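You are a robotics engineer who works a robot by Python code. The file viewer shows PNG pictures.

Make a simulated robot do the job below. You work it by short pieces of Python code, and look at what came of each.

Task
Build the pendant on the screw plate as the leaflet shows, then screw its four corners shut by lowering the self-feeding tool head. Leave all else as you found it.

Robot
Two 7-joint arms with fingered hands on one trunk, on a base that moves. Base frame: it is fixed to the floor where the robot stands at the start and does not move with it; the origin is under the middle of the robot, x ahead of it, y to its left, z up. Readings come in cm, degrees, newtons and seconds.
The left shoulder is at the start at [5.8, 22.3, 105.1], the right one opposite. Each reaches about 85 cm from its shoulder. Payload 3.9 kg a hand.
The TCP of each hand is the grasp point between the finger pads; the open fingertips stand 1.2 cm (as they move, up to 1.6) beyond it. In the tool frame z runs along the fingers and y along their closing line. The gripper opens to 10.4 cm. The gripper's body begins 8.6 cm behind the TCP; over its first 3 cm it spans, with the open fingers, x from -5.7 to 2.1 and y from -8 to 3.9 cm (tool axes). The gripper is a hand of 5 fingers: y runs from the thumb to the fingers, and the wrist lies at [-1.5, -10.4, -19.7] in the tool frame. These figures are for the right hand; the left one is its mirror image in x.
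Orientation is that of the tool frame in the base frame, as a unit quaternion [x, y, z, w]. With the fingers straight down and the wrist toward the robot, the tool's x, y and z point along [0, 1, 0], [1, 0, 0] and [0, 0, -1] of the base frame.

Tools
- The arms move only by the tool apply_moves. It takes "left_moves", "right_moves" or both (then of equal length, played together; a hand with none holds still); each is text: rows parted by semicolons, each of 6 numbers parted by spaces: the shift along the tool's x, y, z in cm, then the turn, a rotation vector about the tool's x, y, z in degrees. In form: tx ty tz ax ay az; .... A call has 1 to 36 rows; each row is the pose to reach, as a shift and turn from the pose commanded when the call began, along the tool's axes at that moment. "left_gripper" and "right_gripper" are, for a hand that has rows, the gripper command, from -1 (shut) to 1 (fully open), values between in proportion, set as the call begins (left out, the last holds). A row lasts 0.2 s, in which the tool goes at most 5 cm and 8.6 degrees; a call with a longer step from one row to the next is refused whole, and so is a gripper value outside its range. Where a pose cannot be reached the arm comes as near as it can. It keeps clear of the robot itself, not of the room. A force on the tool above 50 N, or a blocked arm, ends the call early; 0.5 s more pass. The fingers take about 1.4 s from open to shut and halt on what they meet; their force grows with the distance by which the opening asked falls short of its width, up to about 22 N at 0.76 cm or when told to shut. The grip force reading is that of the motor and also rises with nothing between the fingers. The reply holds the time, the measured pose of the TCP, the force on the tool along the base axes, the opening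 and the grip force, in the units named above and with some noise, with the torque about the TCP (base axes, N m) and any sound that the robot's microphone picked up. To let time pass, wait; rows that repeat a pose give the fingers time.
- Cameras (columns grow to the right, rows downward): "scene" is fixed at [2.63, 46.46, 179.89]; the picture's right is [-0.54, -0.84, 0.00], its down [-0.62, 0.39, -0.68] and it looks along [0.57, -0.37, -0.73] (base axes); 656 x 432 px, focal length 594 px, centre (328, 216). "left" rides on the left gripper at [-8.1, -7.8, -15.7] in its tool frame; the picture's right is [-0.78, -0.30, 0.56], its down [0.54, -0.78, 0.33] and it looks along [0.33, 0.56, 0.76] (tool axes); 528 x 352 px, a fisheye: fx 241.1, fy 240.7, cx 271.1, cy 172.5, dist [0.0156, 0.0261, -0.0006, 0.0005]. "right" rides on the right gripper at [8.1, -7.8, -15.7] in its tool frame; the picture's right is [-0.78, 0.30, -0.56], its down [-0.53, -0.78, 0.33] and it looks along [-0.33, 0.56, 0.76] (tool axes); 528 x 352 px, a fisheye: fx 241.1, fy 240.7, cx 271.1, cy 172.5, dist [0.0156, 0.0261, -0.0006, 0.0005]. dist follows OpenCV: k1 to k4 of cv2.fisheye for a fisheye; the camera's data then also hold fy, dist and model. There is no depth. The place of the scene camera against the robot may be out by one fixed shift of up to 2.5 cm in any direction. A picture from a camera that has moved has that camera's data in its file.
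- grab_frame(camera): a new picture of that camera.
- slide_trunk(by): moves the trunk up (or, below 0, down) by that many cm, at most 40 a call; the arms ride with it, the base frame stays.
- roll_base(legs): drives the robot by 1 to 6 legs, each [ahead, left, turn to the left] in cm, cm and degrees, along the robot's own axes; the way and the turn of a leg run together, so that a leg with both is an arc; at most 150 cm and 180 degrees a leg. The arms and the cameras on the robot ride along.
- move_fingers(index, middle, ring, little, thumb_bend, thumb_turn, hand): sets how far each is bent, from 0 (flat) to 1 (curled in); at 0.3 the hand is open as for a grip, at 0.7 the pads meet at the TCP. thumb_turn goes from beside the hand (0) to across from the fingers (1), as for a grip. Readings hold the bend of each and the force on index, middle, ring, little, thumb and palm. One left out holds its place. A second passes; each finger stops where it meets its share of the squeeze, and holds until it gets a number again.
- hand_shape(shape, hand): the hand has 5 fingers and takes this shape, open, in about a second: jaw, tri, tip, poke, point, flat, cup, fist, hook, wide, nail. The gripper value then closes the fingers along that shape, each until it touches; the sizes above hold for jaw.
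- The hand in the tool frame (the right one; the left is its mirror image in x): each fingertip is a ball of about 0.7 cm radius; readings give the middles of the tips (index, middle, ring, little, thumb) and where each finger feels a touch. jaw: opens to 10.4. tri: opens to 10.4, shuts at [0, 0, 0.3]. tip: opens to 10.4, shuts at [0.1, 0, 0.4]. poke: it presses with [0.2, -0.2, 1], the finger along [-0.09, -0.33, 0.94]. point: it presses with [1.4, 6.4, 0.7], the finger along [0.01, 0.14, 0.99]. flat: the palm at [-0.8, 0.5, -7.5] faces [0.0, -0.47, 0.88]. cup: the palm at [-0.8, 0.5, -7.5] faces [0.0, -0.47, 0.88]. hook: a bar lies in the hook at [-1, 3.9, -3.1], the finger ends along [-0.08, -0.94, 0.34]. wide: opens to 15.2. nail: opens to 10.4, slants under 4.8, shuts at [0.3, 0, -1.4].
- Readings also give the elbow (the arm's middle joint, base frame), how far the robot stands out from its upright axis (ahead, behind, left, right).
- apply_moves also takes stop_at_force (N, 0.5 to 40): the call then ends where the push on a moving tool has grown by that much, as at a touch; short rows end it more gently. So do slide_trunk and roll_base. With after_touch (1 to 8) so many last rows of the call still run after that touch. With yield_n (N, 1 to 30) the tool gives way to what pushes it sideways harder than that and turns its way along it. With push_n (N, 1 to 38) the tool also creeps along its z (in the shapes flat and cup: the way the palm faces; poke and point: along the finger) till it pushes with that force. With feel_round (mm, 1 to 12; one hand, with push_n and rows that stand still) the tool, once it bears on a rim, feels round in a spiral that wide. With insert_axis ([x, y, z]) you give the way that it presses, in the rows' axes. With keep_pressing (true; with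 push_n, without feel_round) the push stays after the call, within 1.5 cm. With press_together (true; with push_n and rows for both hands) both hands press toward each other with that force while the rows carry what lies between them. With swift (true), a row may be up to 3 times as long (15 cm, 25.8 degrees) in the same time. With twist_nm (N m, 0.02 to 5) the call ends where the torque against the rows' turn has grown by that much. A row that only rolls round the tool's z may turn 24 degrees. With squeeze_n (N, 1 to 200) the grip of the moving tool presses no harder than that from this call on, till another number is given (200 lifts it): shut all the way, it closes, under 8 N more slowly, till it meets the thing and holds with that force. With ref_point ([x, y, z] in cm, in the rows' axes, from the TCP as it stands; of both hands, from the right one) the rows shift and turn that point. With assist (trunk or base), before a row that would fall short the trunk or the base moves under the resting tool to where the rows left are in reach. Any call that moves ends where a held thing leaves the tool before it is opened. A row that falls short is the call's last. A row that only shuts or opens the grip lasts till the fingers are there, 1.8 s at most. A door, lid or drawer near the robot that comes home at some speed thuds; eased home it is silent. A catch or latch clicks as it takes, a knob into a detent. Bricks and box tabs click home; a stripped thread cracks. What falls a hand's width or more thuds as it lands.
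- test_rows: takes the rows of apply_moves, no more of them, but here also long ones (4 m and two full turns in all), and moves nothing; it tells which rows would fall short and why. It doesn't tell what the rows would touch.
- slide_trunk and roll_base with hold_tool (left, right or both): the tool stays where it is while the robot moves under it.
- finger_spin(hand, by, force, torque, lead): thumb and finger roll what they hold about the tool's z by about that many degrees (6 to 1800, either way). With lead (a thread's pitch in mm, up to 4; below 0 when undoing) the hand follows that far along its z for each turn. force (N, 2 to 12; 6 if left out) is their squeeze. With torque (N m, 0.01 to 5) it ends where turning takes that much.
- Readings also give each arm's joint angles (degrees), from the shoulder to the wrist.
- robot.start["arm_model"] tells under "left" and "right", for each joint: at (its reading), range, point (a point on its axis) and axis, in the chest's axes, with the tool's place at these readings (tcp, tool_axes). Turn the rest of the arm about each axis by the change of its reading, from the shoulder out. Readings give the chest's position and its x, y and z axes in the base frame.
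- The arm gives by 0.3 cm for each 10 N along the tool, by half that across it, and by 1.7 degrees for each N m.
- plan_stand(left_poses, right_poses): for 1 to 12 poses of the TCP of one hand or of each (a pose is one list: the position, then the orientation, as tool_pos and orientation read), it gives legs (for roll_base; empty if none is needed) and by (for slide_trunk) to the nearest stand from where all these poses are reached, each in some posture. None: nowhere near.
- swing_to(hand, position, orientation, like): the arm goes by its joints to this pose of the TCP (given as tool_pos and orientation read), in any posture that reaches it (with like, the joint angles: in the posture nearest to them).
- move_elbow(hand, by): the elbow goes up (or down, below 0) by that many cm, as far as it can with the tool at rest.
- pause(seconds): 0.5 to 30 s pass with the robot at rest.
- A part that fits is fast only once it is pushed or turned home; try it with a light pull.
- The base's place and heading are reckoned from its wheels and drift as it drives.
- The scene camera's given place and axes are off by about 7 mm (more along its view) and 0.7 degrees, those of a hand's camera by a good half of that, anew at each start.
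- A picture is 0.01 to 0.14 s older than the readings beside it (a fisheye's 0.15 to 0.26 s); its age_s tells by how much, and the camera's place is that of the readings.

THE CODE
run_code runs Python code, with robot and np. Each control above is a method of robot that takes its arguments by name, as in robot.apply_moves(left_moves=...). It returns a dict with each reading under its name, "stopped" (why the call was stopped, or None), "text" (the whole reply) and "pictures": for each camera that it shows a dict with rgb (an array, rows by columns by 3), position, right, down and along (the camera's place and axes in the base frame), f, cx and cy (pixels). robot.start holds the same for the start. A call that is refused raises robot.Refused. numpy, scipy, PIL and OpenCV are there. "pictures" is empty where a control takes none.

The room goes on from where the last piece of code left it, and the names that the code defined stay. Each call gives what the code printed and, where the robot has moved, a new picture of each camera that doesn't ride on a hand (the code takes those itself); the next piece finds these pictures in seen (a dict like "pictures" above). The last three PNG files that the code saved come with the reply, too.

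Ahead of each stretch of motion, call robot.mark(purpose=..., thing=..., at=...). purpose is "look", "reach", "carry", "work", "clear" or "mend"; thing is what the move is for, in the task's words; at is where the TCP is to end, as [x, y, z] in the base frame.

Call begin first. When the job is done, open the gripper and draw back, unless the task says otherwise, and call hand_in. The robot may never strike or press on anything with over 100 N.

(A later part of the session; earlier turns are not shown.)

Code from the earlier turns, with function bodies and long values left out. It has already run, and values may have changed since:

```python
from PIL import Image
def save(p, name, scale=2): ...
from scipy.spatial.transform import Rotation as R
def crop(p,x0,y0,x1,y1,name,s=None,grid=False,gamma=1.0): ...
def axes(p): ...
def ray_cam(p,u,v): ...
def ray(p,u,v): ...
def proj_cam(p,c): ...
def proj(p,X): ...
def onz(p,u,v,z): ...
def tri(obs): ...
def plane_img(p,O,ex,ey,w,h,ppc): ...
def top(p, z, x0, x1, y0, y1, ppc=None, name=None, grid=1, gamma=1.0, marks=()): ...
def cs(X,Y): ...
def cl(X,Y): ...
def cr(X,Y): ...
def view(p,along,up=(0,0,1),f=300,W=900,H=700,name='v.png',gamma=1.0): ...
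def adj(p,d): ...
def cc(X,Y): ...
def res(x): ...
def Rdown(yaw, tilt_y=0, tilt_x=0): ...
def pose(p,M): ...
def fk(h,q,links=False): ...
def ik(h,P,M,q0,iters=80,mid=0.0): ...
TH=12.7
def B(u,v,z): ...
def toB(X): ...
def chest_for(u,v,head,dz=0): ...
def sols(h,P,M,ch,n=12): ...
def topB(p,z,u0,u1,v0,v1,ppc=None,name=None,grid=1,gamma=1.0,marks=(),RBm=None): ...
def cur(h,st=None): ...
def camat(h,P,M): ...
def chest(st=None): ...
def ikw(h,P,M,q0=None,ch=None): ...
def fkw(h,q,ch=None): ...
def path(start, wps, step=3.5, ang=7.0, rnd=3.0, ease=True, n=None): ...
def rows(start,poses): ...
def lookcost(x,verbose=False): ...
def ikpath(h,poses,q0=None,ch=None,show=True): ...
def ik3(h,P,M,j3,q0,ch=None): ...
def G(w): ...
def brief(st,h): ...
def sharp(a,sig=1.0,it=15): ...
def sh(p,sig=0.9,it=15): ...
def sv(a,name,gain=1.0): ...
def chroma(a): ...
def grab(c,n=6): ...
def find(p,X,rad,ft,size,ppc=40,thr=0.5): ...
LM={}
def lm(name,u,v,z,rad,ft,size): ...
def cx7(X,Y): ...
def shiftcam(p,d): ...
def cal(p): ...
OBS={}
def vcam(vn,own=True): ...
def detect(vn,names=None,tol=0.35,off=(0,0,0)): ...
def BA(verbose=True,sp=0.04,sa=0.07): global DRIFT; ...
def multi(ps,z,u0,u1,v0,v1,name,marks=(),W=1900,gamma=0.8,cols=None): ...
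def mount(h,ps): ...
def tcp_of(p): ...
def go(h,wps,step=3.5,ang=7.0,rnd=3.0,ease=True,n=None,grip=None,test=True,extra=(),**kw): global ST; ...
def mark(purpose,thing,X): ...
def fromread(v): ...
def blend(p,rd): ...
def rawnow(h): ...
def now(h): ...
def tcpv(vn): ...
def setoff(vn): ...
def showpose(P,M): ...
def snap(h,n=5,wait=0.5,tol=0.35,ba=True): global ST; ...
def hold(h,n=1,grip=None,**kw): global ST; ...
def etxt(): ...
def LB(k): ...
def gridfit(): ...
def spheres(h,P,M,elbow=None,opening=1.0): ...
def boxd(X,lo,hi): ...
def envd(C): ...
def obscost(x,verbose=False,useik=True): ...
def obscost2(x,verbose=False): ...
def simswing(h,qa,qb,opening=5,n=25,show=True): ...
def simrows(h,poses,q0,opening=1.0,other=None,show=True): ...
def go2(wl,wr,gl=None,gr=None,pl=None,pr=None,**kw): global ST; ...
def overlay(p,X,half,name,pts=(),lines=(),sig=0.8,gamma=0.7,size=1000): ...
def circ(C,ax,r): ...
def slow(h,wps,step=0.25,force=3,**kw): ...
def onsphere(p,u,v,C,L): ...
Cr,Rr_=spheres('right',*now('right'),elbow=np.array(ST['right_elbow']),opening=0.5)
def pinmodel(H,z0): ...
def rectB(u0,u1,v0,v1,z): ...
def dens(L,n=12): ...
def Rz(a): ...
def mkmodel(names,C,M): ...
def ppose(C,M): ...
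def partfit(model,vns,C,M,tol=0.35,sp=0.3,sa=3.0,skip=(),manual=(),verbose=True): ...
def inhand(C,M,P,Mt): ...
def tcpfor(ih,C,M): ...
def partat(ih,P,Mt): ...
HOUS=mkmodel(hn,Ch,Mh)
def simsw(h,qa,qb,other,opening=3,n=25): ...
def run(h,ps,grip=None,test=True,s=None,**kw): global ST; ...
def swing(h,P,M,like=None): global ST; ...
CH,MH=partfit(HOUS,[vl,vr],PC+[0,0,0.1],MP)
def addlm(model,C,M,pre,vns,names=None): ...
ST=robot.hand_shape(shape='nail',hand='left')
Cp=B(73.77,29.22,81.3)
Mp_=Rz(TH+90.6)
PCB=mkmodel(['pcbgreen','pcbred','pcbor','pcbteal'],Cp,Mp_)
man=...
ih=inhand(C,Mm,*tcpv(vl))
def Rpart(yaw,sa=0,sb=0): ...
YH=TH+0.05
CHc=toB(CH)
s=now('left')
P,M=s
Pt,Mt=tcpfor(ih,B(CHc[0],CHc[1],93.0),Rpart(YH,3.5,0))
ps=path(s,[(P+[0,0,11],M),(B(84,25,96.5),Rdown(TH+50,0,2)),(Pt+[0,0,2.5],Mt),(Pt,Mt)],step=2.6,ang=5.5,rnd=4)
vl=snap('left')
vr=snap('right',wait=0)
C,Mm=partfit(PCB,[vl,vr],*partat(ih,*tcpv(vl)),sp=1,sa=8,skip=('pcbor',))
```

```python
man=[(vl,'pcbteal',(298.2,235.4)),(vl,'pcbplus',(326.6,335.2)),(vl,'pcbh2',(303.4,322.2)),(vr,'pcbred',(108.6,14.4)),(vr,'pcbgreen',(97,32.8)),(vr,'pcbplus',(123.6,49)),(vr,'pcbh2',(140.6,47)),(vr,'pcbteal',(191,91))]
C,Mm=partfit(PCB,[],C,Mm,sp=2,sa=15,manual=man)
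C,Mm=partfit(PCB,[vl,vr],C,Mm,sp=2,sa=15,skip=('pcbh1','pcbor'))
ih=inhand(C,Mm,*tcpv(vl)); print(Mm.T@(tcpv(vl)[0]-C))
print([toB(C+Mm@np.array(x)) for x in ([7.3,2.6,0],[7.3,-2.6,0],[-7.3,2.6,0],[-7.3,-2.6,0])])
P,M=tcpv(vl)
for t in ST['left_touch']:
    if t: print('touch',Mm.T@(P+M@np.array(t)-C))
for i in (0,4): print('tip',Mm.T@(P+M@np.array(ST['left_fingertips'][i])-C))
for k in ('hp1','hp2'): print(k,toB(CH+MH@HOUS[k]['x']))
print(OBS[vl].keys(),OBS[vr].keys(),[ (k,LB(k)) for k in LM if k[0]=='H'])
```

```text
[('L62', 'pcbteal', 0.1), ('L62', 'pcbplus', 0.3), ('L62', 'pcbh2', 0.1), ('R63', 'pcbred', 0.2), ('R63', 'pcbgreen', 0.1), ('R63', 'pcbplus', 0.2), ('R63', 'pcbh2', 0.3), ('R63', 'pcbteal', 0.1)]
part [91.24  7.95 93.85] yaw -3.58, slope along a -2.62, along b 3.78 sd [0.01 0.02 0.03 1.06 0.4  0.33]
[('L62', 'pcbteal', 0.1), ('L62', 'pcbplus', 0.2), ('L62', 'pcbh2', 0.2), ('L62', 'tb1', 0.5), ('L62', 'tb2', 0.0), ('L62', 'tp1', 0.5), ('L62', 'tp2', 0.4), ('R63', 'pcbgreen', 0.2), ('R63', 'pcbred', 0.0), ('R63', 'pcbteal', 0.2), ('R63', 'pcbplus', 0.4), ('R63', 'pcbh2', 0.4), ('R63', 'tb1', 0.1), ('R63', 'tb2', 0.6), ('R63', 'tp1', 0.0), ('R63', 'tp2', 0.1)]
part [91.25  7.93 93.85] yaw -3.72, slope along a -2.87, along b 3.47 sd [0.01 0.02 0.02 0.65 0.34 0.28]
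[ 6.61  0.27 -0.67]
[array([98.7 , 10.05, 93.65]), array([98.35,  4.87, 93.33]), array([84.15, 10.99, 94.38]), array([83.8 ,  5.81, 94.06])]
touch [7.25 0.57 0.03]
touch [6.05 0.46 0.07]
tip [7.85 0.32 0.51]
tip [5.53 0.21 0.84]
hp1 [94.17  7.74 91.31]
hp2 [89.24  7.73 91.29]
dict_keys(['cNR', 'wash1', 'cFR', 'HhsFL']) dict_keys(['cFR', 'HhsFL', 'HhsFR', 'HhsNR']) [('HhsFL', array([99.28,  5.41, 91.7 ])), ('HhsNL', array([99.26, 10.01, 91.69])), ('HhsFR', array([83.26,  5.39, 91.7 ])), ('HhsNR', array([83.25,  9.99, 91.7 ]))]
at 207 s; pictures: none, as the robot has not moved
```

```python
def hfit():
    global CH,MH
    X=np.array([LM['H'+k]['X'] for k in ('hsFL','hsNL','hsFR','hsNR')]); c=X.mean(0); d=(X[0]+X[1]-X[2]-X[3])
    MH=Rz(np.degrees(np.arctan2(d[1],d[0]))); CH=c-[0,0,2.585]; print('housing',ppose(CH,MH))
hfit(); CHc=toB(CH); YH=np.degrees(np.arctan2(MH[1,0],MH[0,0]))
Pt,Mt=tcpfor(ih,B(CHc[0],CHc[1],92.7),Rpart(YH,4.5,0)); print(showpose(Pt,Mt))
go('left',[(Pt,Mt)],n=4)
vl=snap('left',n=4); vr=snap('right',wait=0,n=4); print(ST['left_finger forces'],ST['left_fingertips'],ST.get('left_touch'))
C,Mm=partfit(PCB,[vl,vr],*partat(ih,*tcpv(vl)),sp=1,sa=8,skip=('pcbor','pcbh1'),tol=0.45)
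crop(vcam(vl),200,130,420,352,'a.png',gamma=0.7); crop(vcam(vr),0,0,280,200,'b.png',gamma=0.6)
```

```text
housing [91.26  7.7  89.11] yaw 0.07, slope along a 0.00, along b 0.00
[97.9   7.98 92.55] yaw 5.32 zax [0.0923, -0.1612]
left t 207.8 B [97.97  8.14 92.6 ] yaw 5.3 zax [ 0.09 -0.16 -0.98] F [-0.64  0.35 -1.1 ] T [-0.03  0.02  0.  ] w 0.64 gf 9.8 ff [7.2, 0.0, 0.0, 0.0, 7.4, 0.1]
   q [114.4, 11.0, -105.2, 63.0, 74.7, -57.0, 69.4] elbow [ 64.08  33.66 112.66] tips [-0.43, 1.09, -1.42] [-0.31, -0.99, -1.46] stopped: None
["left joints allow a turn about the tool's z of: [80.0, -50.0]"]
L64 landmarks 3 TCP [97.85  8.11 92.59] yaw 5.28 zax [0.0907, -0.1635] VD [-0.06  0.05 -0.04  0.02  0.01  0.  ] F [-0.77 -0.24 -0.9 ] w 0.62
R65 landmarks 4 TCP [100.67  -5.6   96.16] yaw 63.42 zax [0.339, 0.062] VD [-0.    0.03 -0.01  0.01 -0.    0.01] F [-0.12 -0.08  0.3 ] w 1.15
[7.4, 0.0, 0.1, 0.0, 7.4, 0.1] [[-0.43, 1.09, -1.42], [0.91, -0.2, -5.91], [2.61, -0.38, -6.6], [3.66, -0.61, -7.17], [-0.31, -0.99, -1.46]] [[0.01, 0.38, -0.8], None, None, None, [0.03, -0.55, -0.78]]
[('L64', 'pcbteal', 0.2), ('L64', 'pcbplus', 0.2), ('L64', 'pcbh2', 0.8), ('L64', 'tb1', 0.3), ('L64', 'tb2', 0.1), ('L64', 'tp1', 0.3), ('L64', 'tp2', 0.2), ('R65', 'pcbgreen', 0.3), ('R65', 'pcbred', 0.1), ('R65', 'pcbteal', 0.1), ('R65', 'pcbplus', 0.2), ('R65', 'pcbh2', 0.2), ('R65', 'tb1', 0.3), ('R65', 'tb2', 0.3), ('R65', 'tp1', 0.3), ('R65', 'tp2', 0.1)]
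part [91.42  7.93 92.05] yaw -0.97, slope along a 9.77, along b 1.95 sd [0.01 0.02 0.03 0.76 0.43 0.29]
at 208 s; pictures: scene, a.png, b.png
```

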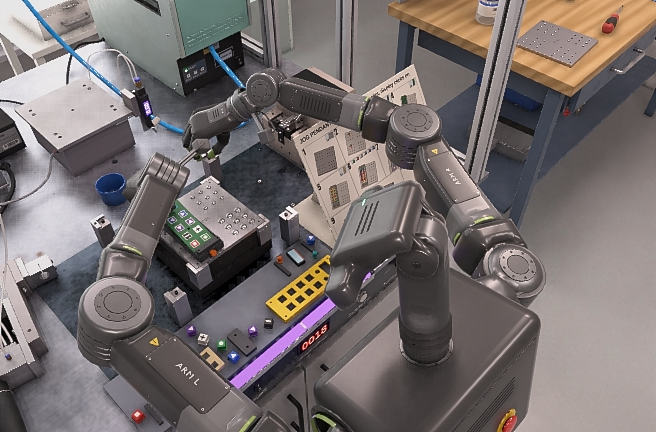

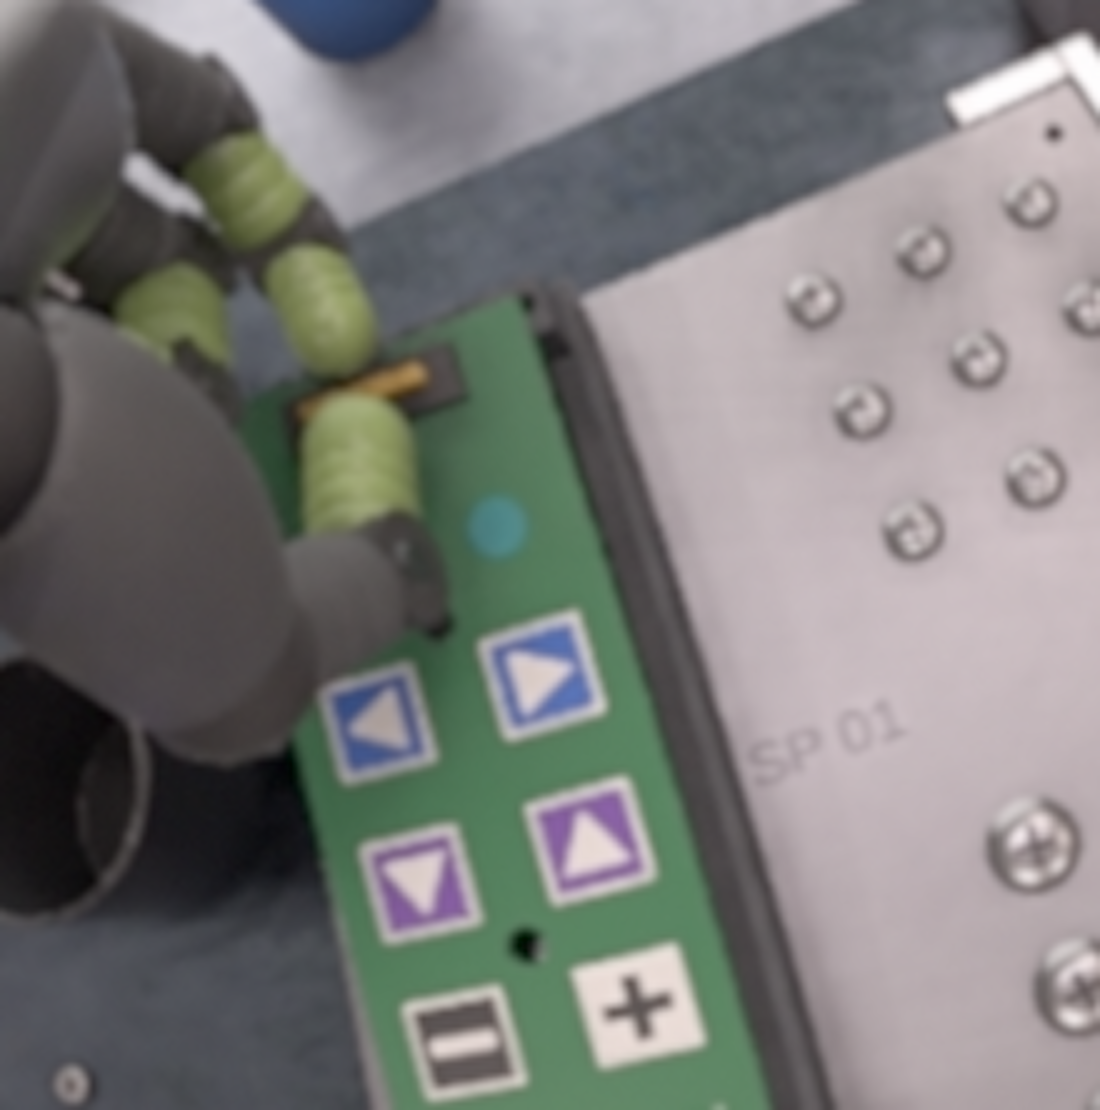

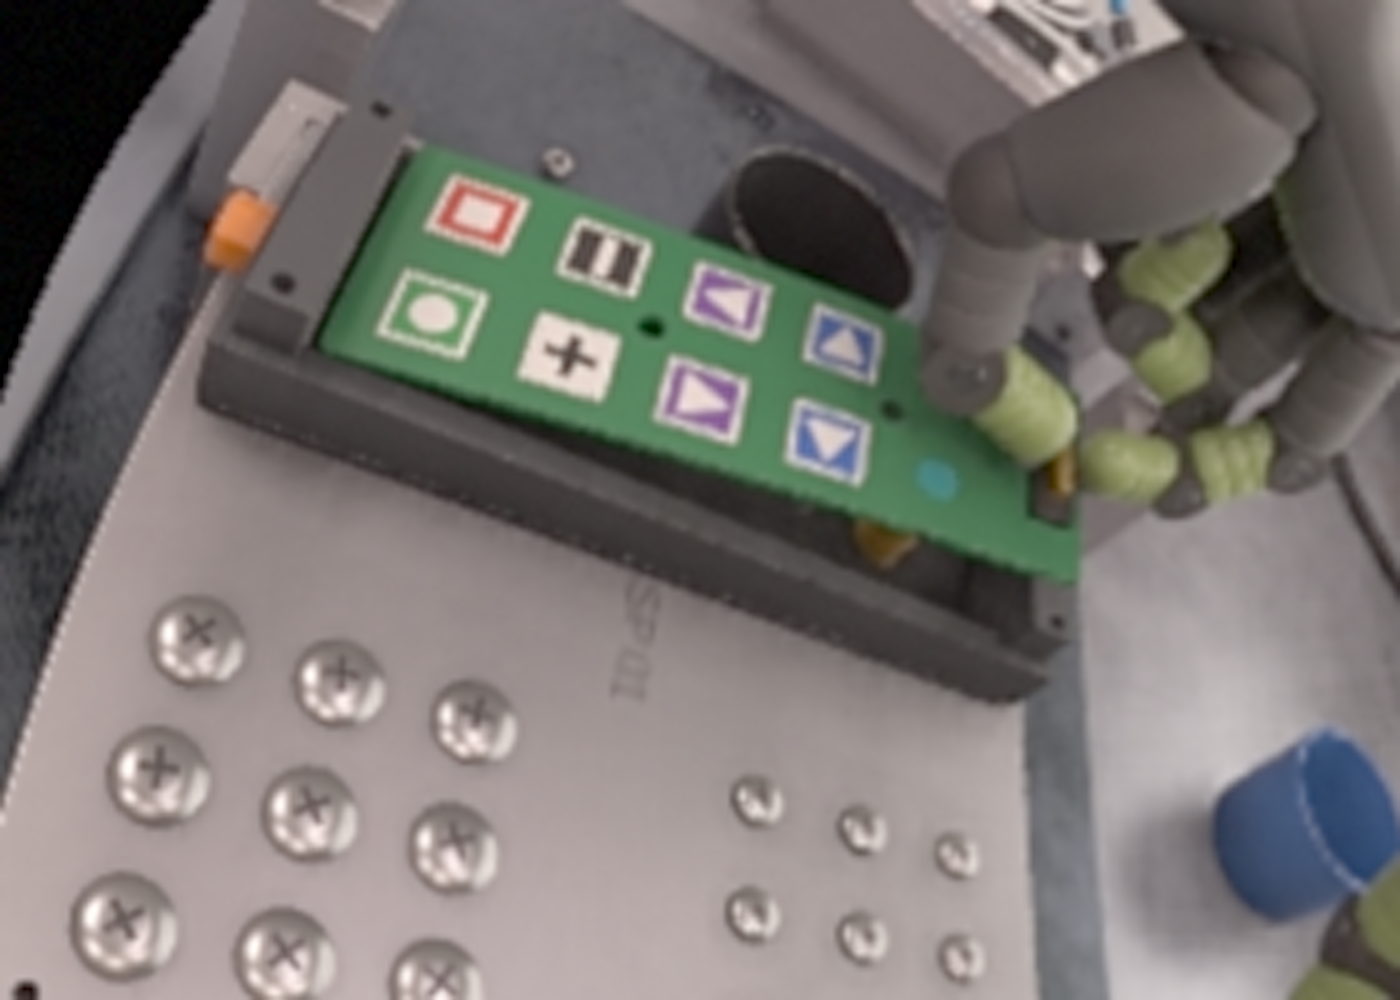

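```python
ih=inhand(C,Mm,*tcpv(vl))
HP1=CH+MH@HOUS['hp1']['x']; HP2=CH+MH@HOUS['hp2']['x']; print(toB(HP1),toB(HP2))
def pcbat(z2,sa,sb=0,du=0,dv=0):
    Mx=Rpart(YH,sa,sb); X=HP2+B(du,dv,0); X[2]=z2
    return X-Mx@PCB['pcbh2']['x'],Mx
Pt,Mt=tcpfor(ih,*pcbat(91.72,7.0)); print(showpose(Pt,Mt))
go('left',[(Pt,Mt)],n=3,ease=False)
vl=snap('left',n=4); vr=snap('right',wait=0,n=4); print(ST['left_finger forces'],ST['left_fingertips'],ST.get('left_touch'))
C,Mm=partfit(PCB,[vl,vr],*partat(ih,*tcpv(vl)),sp=1,sa=8,skip=('pcbor','pcbh1','pcbh2'),tol=0.45)
print('h1',toB(C+Mm@PCB['pcbh1']['x']),'h2',toB(C+Mm@PCB['pcbh2']['x']))
crop(vcam(vl),200,130,420,352,'a.png',gamma=0.7); crop(vcam(vr),0,0,280,200,'b.png',gamma=0.6)
```

```text
[94.15  7.72 91.36] [89.21  7.71 91.35]
[97.69  8.   92.2 ] yaw 6.12 zax [0.0454, -0.1957]
left t 209.2 B [97.65  7.93 92.08] yaw 5.8 zax [ 0.04 -0.19 -0.98] F [-0.14  0.75 -0.2 ] T [ 0.03 -0.01  0.03] w 0.61 gf 10.3 ff [6.8, 0.0, 0.1, 0.1, 7.4, 0.0]
   q [113.3, 10.7, -103.6, 60.6, 78.0, -57.9, 66.9] elbow [ 64.34  33.8  112.07] tips [-0.43, 1.09, -1.42] [-0.31, -0.99, -1.46] stopped: None
["left joints allow a turn about the tool's z of: [70.0, -50.0]"]
L66 landmarks 4 TCP [97.7   7.95 92.14] yaw 5.75 zax [0.044, -0.1951] VD [-0.04 -0.   -0.    0.01  0.02  0.01] F [-0.83  1.31  0.  ] w 0.61
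R67 landmarks 5 TCP [100.66  -5.61  96.17] yaw 63.43 zax [0.3389, 0.0622] VD [ 0.01  0.03 -0.01 -0.01  0.01  0.01] F [-1.2  -0.34  0.5 ] w 1.15
[6.9, 0.0, 0.0, 0.1, 7.4, 0.0] [[-0.43, 1.09, -1.42], [0.91, -0.2, -5.91], [2.61, -0.38, -6.6], [3.66, -0.61, -7.17], [-0.2, -0.91, -1.37]] [[0.0, 0.45, -0.81], None, None, None, [0.01, -0.49, -0.76]]
[('L66', 'pcbteal', 0.4), ('L66', 'pcbplus', 0.3), ('L66', 'tb1', 0.2), ('L66', 'tb2', 0.1), ('L66', 'tp1', 0.2), ('L66', 'tp2', 0.3), ('R67', 'pcbgreen', 0.3), ('R67', 'pcbred', 0.1), ('R67', 'pcbteal', 0.2), ('R67', 'pcbplus', 0.3), ('R67', 'tb1', 0.1), ('R67', 'tb2', 0.3), ('R67', 'tp1', 0.1), ('R67', 'tp2', 0.1)]
part [91.27  7.65 91.82] yaw 0.09, slope along a 8.45, along b -0.10 sd [0.01 0.02 0.03 0.73 0.42 0.3 ]
h1 [94.13  7.65 92.22] h2 [89.24  7.64 91.49]
at 210 s; pictures: scene, a.png, b.png
```

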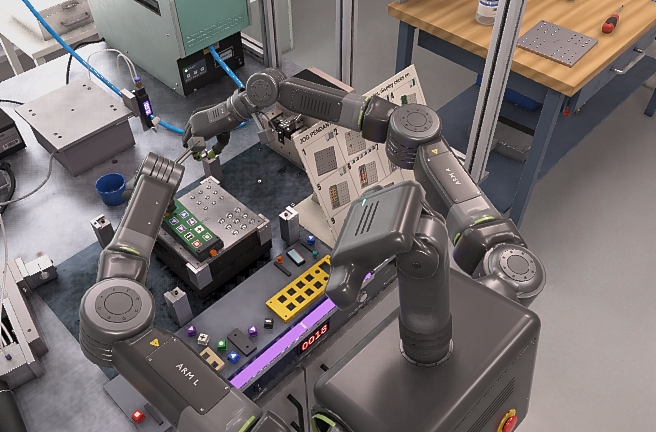

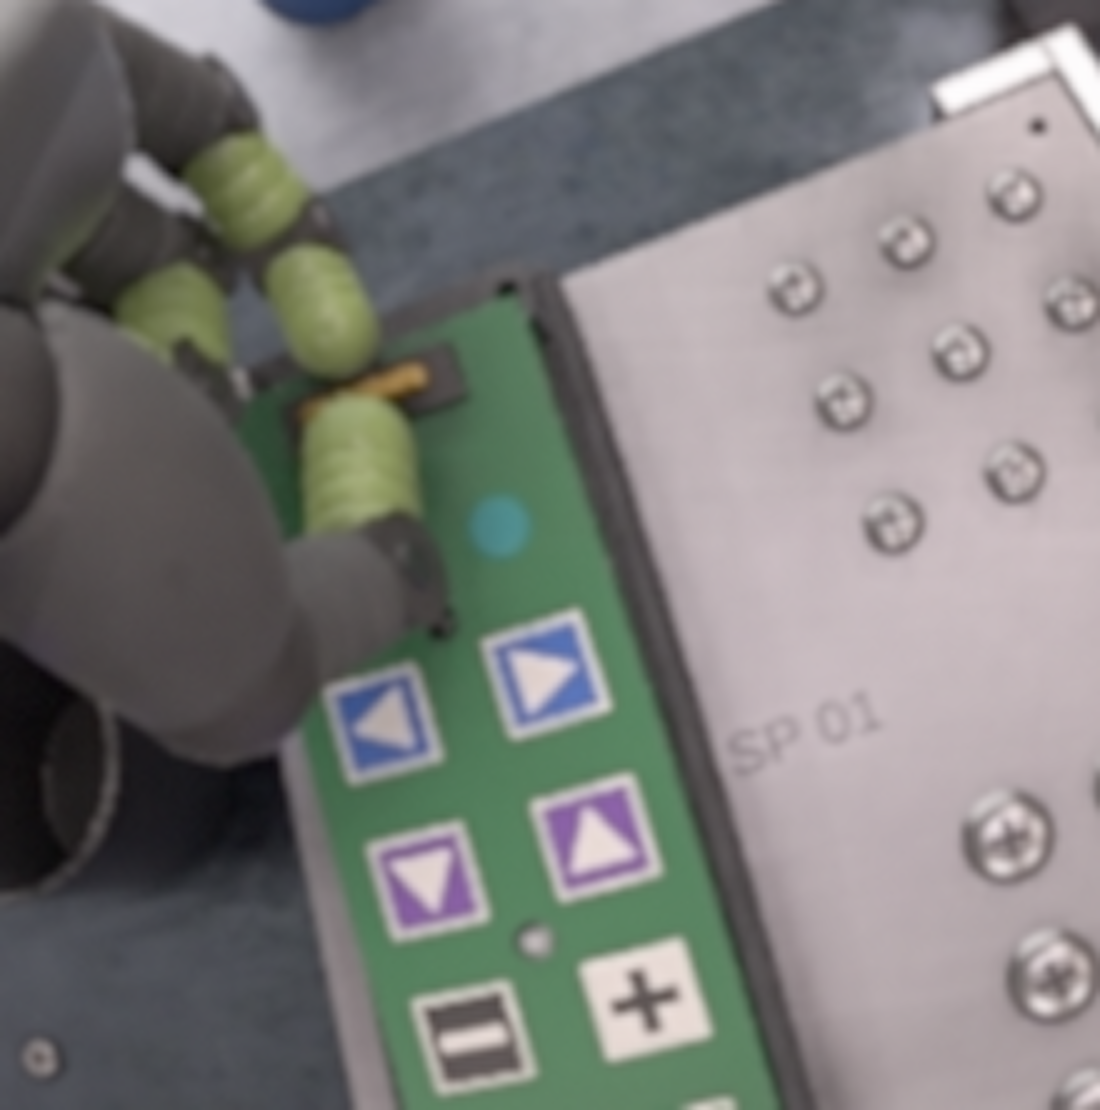

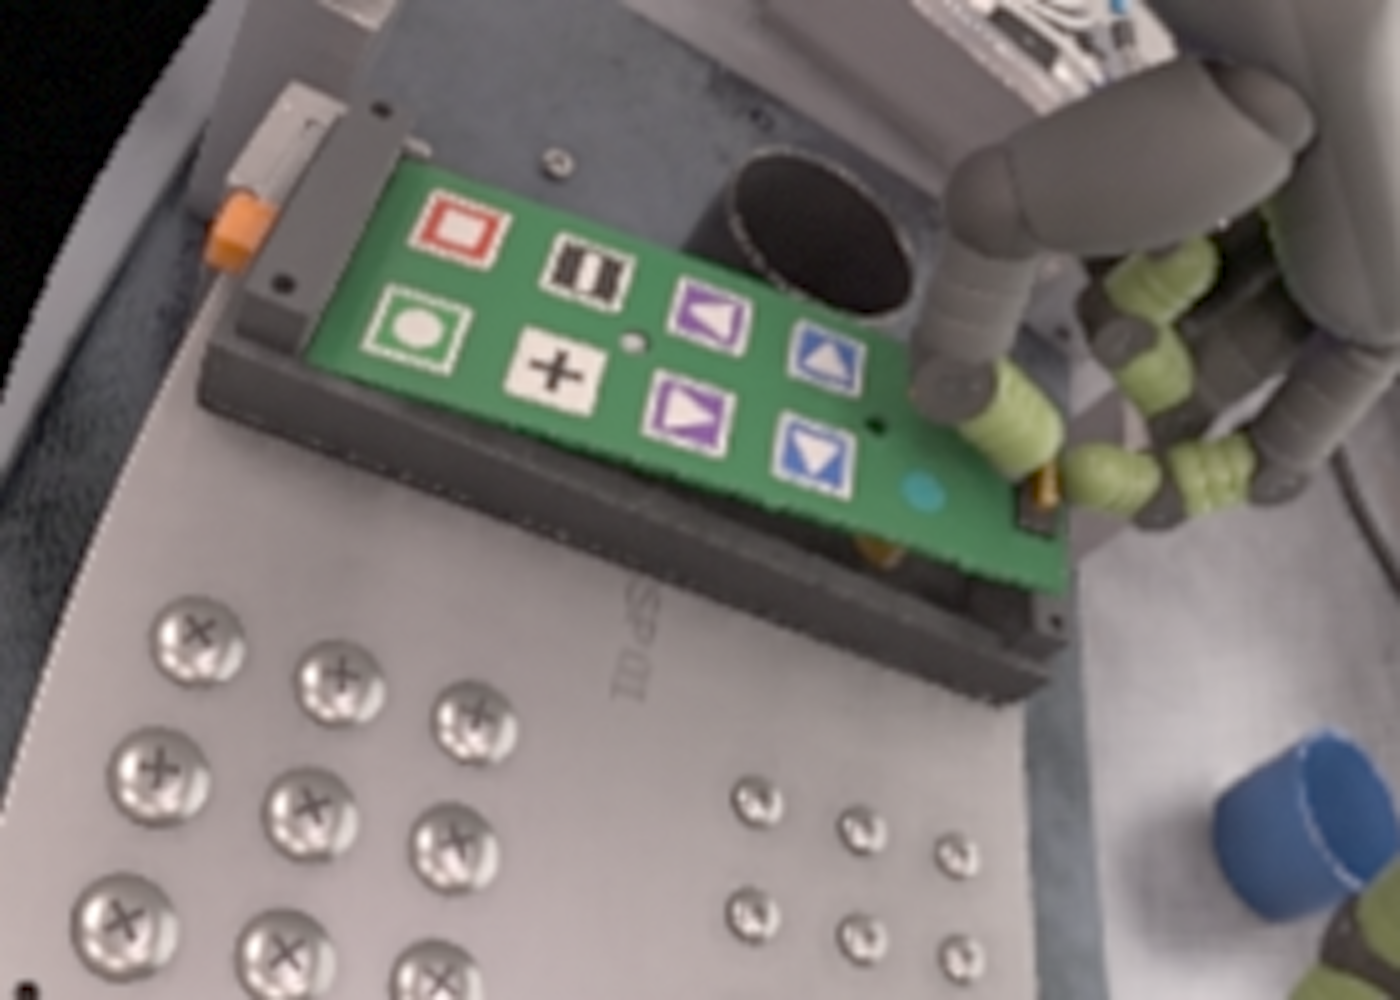

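```python
ih=inhand(C,Mm,*tcpv(vl))
Pt,Mt=tcpfor(ih,*pcbat(91.0,4.0)); print(showpose(Pt,Mt))
slow('left',[(Pt,Mt)],step=0.2,force=2.5)
vl=snap('left',n=4); vr=snap('right',wait=0,n=4); print(ST['left_finger forces'],ST['left_fingertips'],ST.get('left_touch'))
C,Mm=partfit(PCB,[vl,vr],*partat(ih,*tcpv(vl)),sp=1,sa=8,skip=('pcbor','pcbh1','pcbh2'),tol=0.45)
print('h1',toB(C+Mm@PCB['pcbh1']['x']),'h2',toB(C+Mm@PCB['pcbh2']['x']))
crop(vcam(vl),200,130,420,352,'a.png',gamma=0.7); crop(vcam(vr),0,0,280,200,'b.png',gamma=0.6)
```

```text
[97.7   8.02 90.99] yaw 5.75 zax [-0.0321, -0.1934]
left t 210.8 B [97.79  8.   91.94] yaw 5.8 zax [ 0.03 -0.2  -0.98] F [-0.59  0.13 -0.9 ] T [-0.01  0.01  0.01] w 0.0 gf 9.9 ff [0.0, 0.0, 0.0, 0.0, 0.1, 0.1]
   q [112.9, 10.4, -103.1, 59.5, 78.7, -58.3, 65.8] elbow [ 64.18  33.36 111.87] tips [-0.41, 0.51, -1.41] [-0.27, -0.65, -1.54] stopped: stopped in row 4 (left hand): the held thing left the tool; the commanded pose is now the measured one
["left joints allow a turn about the tool's z of: [70.0, -50.0]", 'stopped in row 4 (left hand): the held thing left the tool; the commanded pose is now the measured one']
L68 landmarks 3 TCP [97.74  7.9  91.96] yaw 5.68 zax [0.0292, -0.1945] VD [ 0.03 -0.    0.02  0.01 -0.    0.03] F [-0.91  0.51 -0.8 ] w 0.0
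R69 landmarks 5 TCP [100.66  -5.61  96.17] yaw 63.42 zax [0.3391, 0.0618] VD [-0.01  0.04 -0.01  0.01 -0.01  0.03] F [-0.29  0.07 -0.1 ] w 1.15
[0.0, 0.0, 0.0, 0.1, 0.0, 0.0] [[-0.35, 0.58, -1.4], [0.75, -0.31, -5.15], [2.54, -0.72, -6.14], [3.57, -0.86, -6.62], [-0.31, -0.56, -1.49]] None
[('L68', 'pcbteal', 0.3), ('L68', 'pcbplus', 0.3), ('L68', 'tb1', 0.5), ('L68', 'tb2', 0.2), ('L68', 'tp1', 0.4), ('L68', 'tp2', 0.3), ('R69', 'pcbgreen', 0.1), ('R69', 'pcbred', 0.1), ('R69', 'pcbteal', 0.2), ('R69', 'pcbplus', 0.3), ('R69', 'tb1', 0.1), ('R69', 'tb2', 0.3), ('R69', 'tp1', 0.1), ('R69', 'tp2', 0.1)]
part [91.34  7.68 90.71] yaw -0.17, slope along a -0.04, along b -0.23 sd [0.01 0.02 0.03 0.74 0.43 0.32]
h1 [94.23  7.67 90.69] h2 [89.28  7.68 90.7 ]
at 211 s; pictures: scene, a.png, b.png
```

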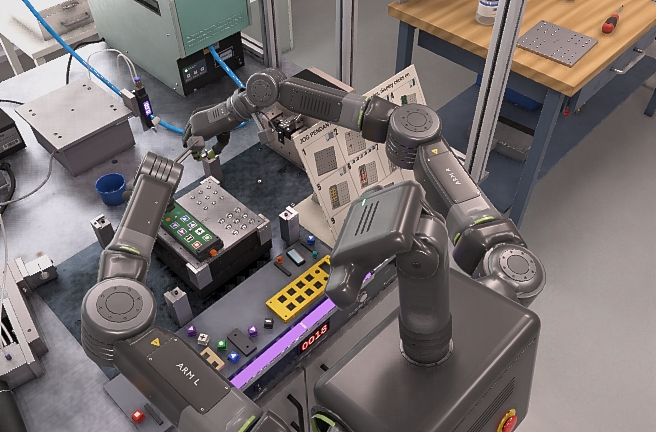

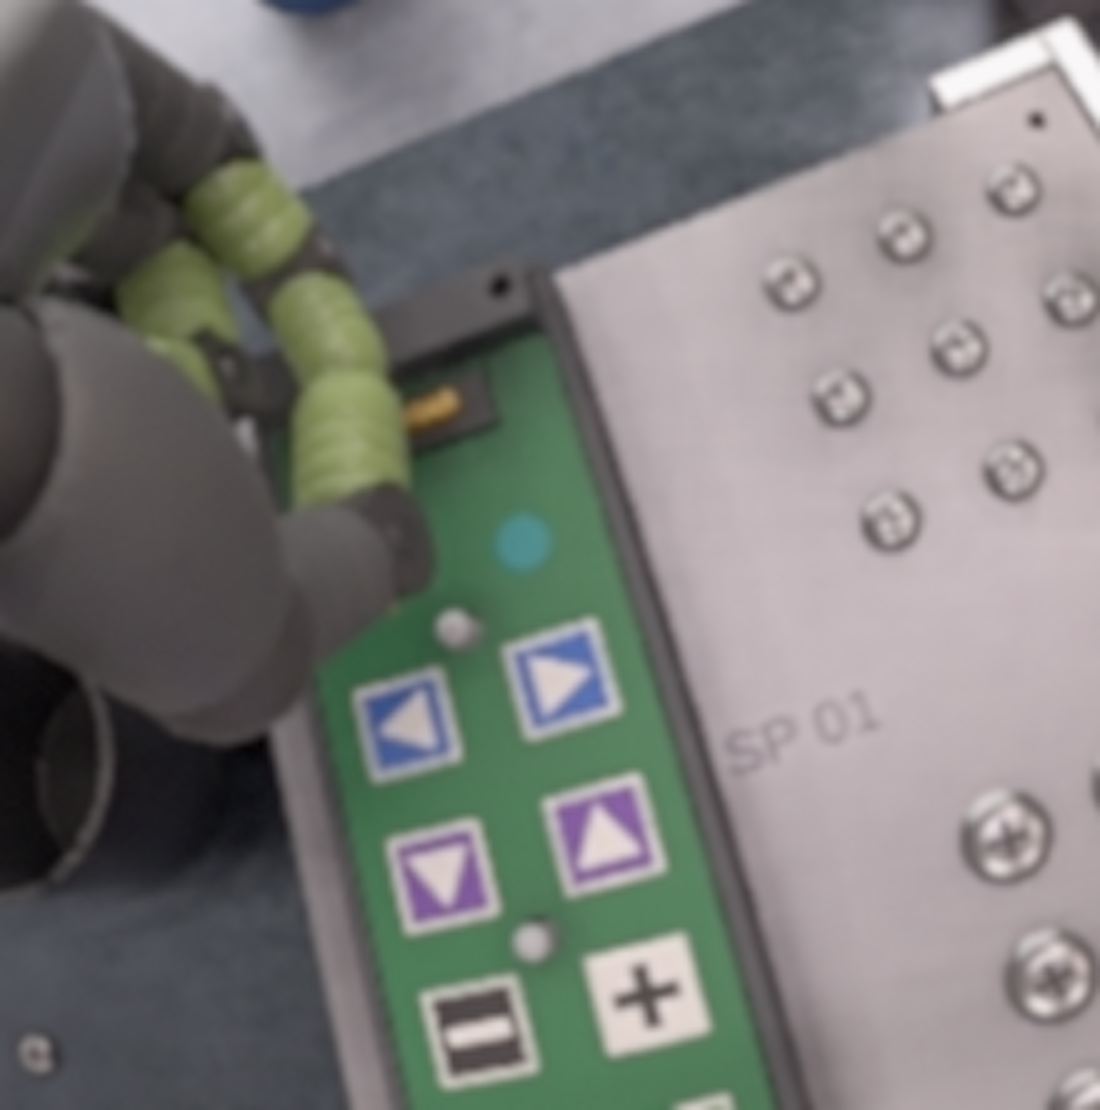

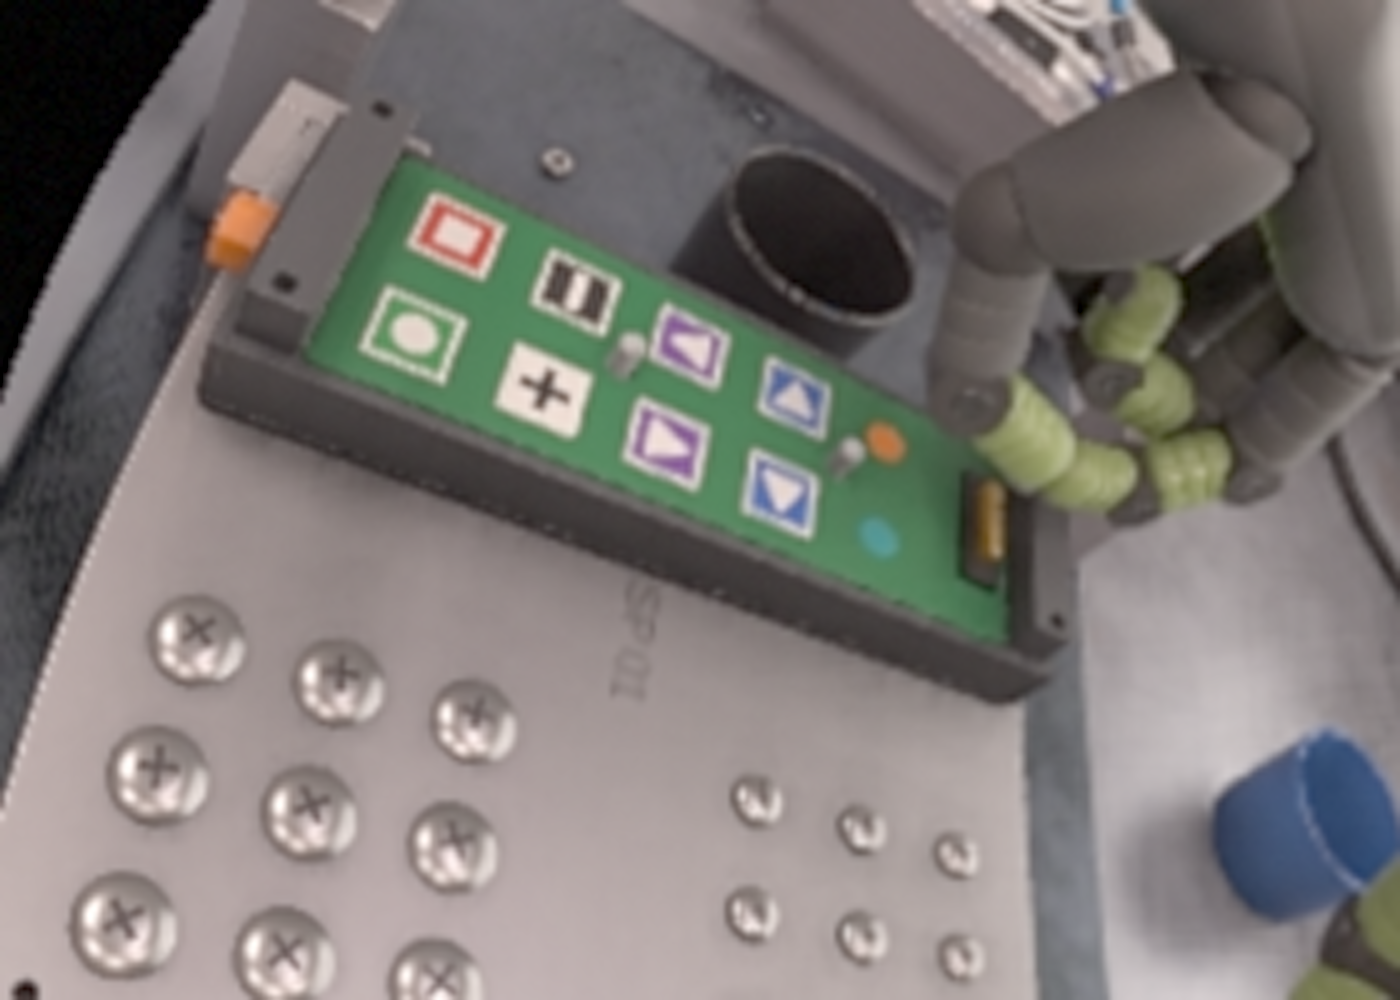

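```python
CPB,MPB=C,Mm
gn=['g00','g01','g10','g11','g20','g21','g30','g31','gr0','gr1','gp0','gp1']
X={k:LM[k]['X'] for k in gn}
a=(X['g00']+X['g01']-X['g30']-X['g31'])+0.33*(X['g10']+X['g11']-X['g20']-X['g21']); a/=np.linalg.norm(a)
b=sum(X['g%d1'%i]-X['g%d0'%i] for i in range(4)); b-=a*(a@b); b/=np.linalg.norm(b)
Mgd=np.array([a,b,np.cross(a,b)]).T
Cg=sum(X[k] for k in gn[:8])/8+a*2.05   # origin = pendant centre, top face
GUI=mkmodel(gn,Cg,Mgd); print(ppose(Cg,Mgd))
for k in gn: print(k,np.round(GUI[k]['x'],2),GUI[k]['ft'],GUI[k]['size'])
def boxl(C,M,a0,a1,b0,b1,z0,z1):
    f=lambda z:dens(np.array([C+M@np.array(x) for x in ([a0,b0,z],[a1,b0,z],[a1,b1,z],[a0,b1,z],[a0,b0,z])]))
    return [f(z0),f(z1)]
L=boxl(Cg,Mgd,-7.1,5.1,-2.6,2.6,-0.8,0)
ims=[overlay(vcam(v),Cg,h,None,lines=L,size=900) for v,h in (('L55',90),('L5',90))]
Image.fromarray(np.hstack(ims)).save('a.png')
ims=[overlay(vcam(v),Cg,h,None,lines=L,size=900) for v,h in (('L48',60),('L0',50))]
Image.fromarray(np.hstack(ims)).save('b.png')
```

```text
[67.24 26.96 82.41] yaw 89.85, slope along a -6.55, along b -0.16
g00 [ 1.7  -1.3  -0.01] noty 1.15
g01 [1.69 1.3  0.01] noty 1.15
g10 [-0.8  -1.31 -0.  ] noty 1.15
g11 [-0.8  1.3  0. ] noty 1.15
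g20 [-3.3  -1.3   0.01] noty 1.15
g21 [-3.3   1.31 -0.  ] noty 1.15
g30 [-5.81 -1.31  0.  ] noty 1.15
g31 [-5.8   1.3  -0.01] noty 1.15
gr0 [ 4.02 -1.3   0.01] noty 0.7
gr1 [4.01 1.3  0.03] noty 0.7
gp0 [2.91 0.01 0.02] noty 0.45
gp1 [-2.05 -0.    0.02] noty 0.45
at 211 s; pictures: a.png, b.png
```

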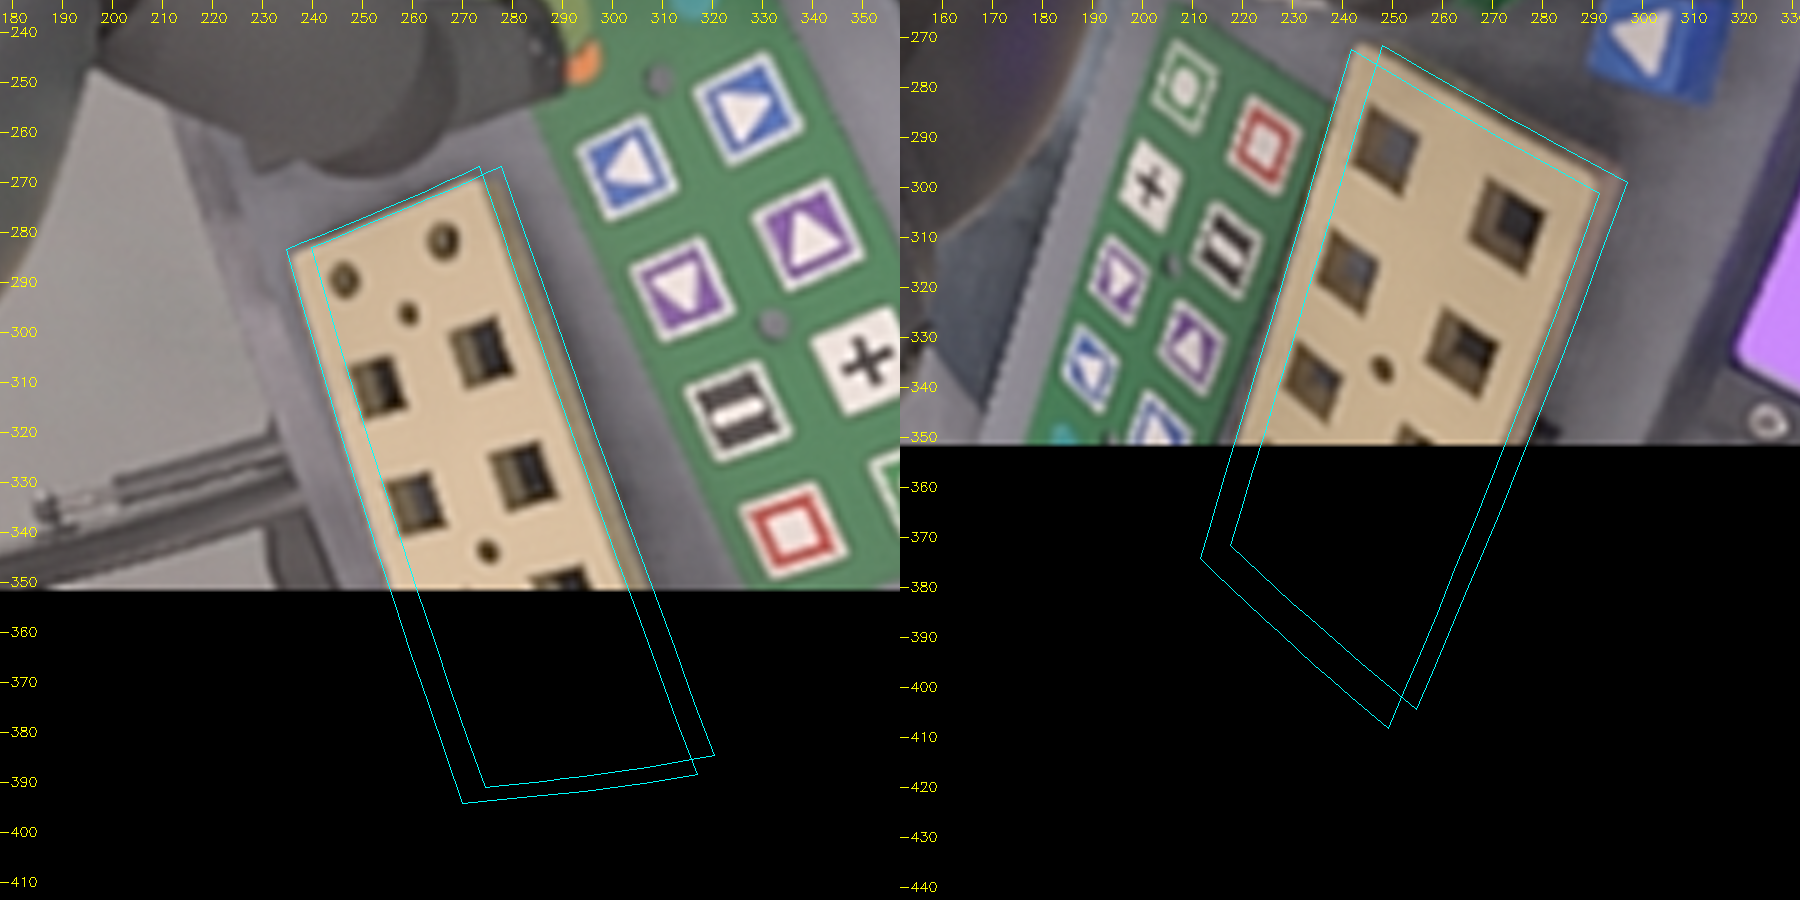

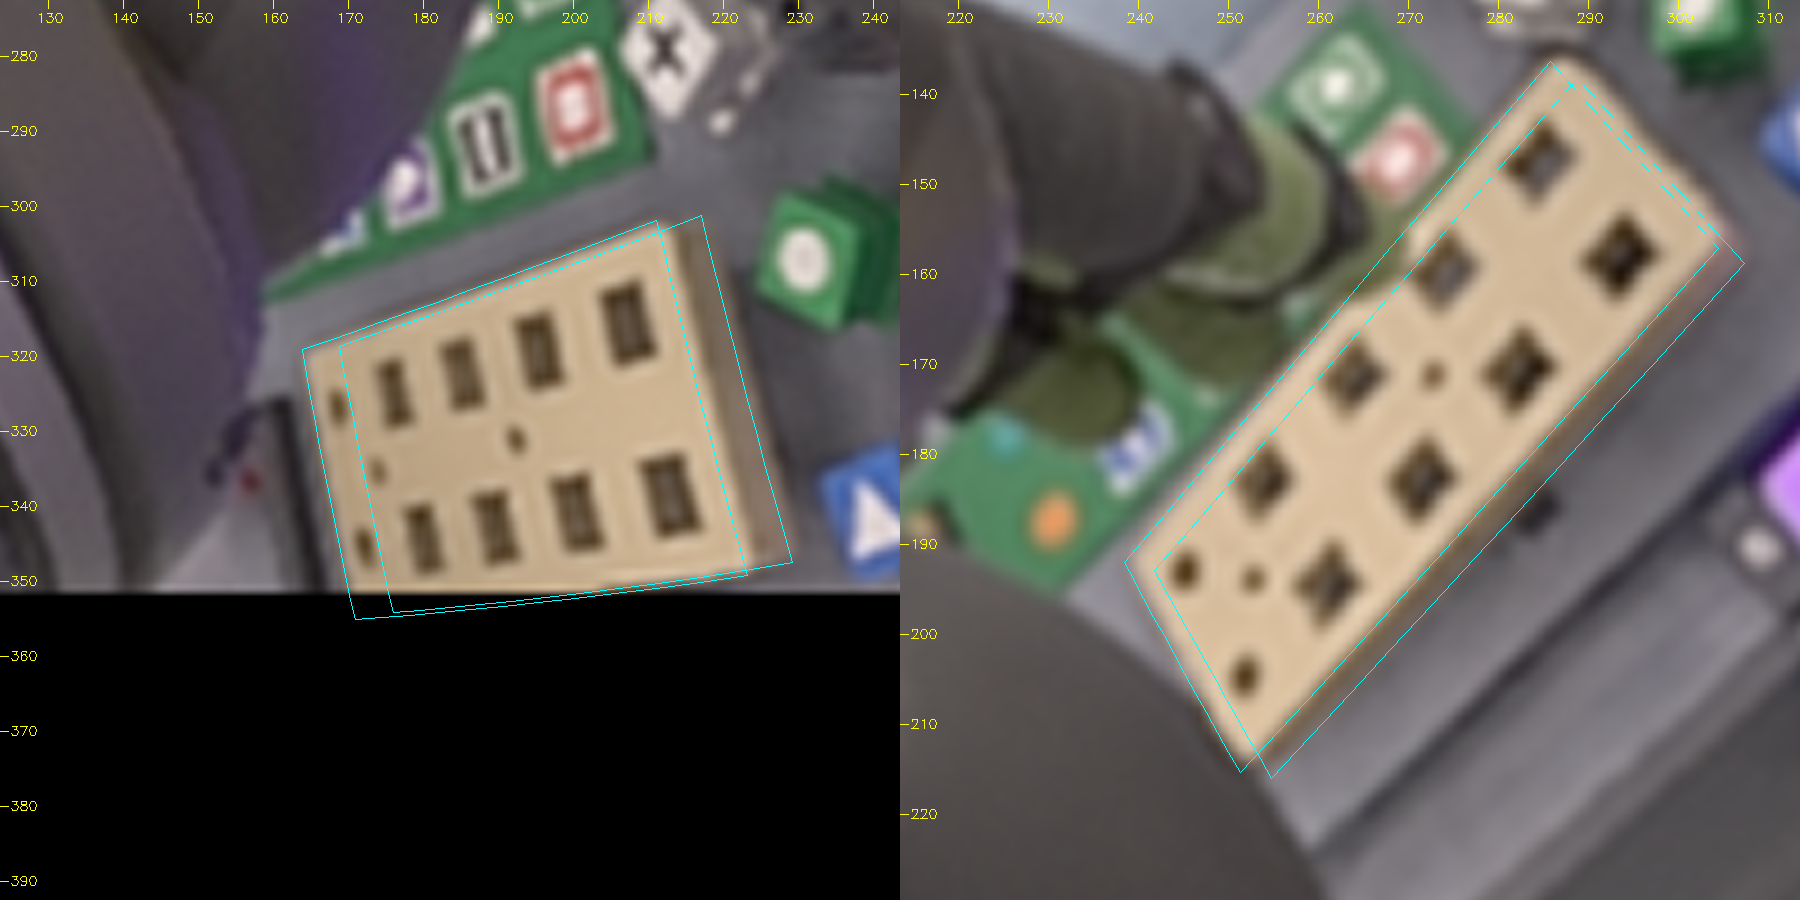

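```python
addlm(PCB,CPB,MPB,'P',[vl,vr],['pcbgreen','pcbred','pcbplus','pcbteal'])
Mg=Rdown(TH-0.15,-6.5); Pg=Cg+Mgd@np.array([-0.6,0,0.13]); print(toB(Pg))
P,M=now('left')
P1=P+B(-1.5,1,4.5)
ps=path((P1,M),[(B(80,22,96),Rdown(TH,-6.5)),(Pg+[0,0,7],Mg),(Pg+[0,0,2.6],Mg)],step=4)
simrows('left',[(P1,M)]+ps+[(Pg,Mg)],ST['left_joint angles'],other=(Cr,Rr_))
print(robot.test_rows(left_moves=rows((P,M),[(P1,M)]+ps+[(Pg,Mg)]))['text'].split('\n')[0])
mark('clear','green circuit board',P1)
go('left',[(P+[0,0,2],M),(P1,M)],step=2,grip=G(3))
mark('reach','tan key guide',Pg)
ST=robot.hand_shape(shape='tri',hand='left')
go('left',[(B(80,22,96),Rdown(TH,-6.5)),(Pg+[0,0,7],Mg),(Pg+[0,0,2.6],Mg)],step=4,grip=G(6.4),squeeze_n=10)
vl=snap('left'); crop(vcam(vl),0,0,528,352,'a.png',gamma=0.7)
```

```text
[67.24 26.38 82.6 ]
[96.2  8.9 96.5] [ 117   13 -101   63   81  -62   65] 0.01 elbow [ 64.  35. 114.]
[91.9 12.4 96.3] [ 120   23 -103   79   79  -63   70] 0.0 elbow [ 62.  40. 115.]
[85.9 17.2 96.2] [ 124   35 -104   98   77  -66   73] 0.0 elbow [ 59.  46. 116.]
[79.9 21.8 95.7] [ 127   47 -105  113   76  -68   73] 0.0 elbow [ 54.  52. 116.]
[73.4 24.3 92.7] [ 128   57 -107  128   71  -69   79] 0.0 elbow [ 50.  56. 114.]
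[67.7 26.2 88.8] [ 126   65 -110  141   63  -70   84] 0.0 elbow [ 47.  58. 111.]
[67.2 26.4 85.2] [ 121   65 -114  141   56  -68   86] 0.47 elbow [ 47.  58. 110.]
[67.2 26.4 82.6] [ 117   65 -117  141   49  -66   89] 0.36 elbow [ 48.  58. 109.]
env -3.2 (sphere 0, row 13) other 8.3 ikerr 0.47
every row is in reach
left t 212.8 B [96.2   8.9  96.38] yaw 5.8 zax [ 0.03 -0.19 -0.98] F [ 0.35 -0.28 -0.2 ] T [ 0.01  0.01 -0.02] w 3.02 gf 0.1 ff [0.0, 0.0, 0.0, 0.1, 0.1, 0.1]
   q [116.8, 13.3, -100.5, 63.8, 80.0, -62.8, 65.5] elbow [ 63.69  35.08 114.05] tips [-0.15, 2.14, -1.44] [-0.11, -2.31, -1.49] stopped: None
["left joints allow a turn about the tool's z of: [80.0, -50.0]"]
left t 217.4 B [67.5  26.43 85.13] yaw 0.2 zax [ 0.   -0.11 -0.99] F [-1.13 -0.46 -0.5 ] T [0.02 0.03 0.01] w 6.38 gf 0.1 ff [0.0, 0.0, 0.0, 0.1, 0.1, 0.0]
   q [120.9, 65.6, -113.0, 142.8, 55.1, -69.1, 88.0] elbow [ 47.47  58.38 109.18] tips [-0.92, 3.95, 0.43] [0.02, -3.99, 0.26] stopped: None
["left joints allow a turn about the tool's z of: [240.0, -90.0]"]
L70 landmarks 21 TCP [67.33 26.46 85.12] yaw 0.07 zax [0.0017, -0.1144] VD [-0.03  0.08 -0.03  0.02  0.01 -0.  ] F [-0.38 -0.32  0.2 ] w 6.38
at 218 s; pictures: scene, a.png
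```

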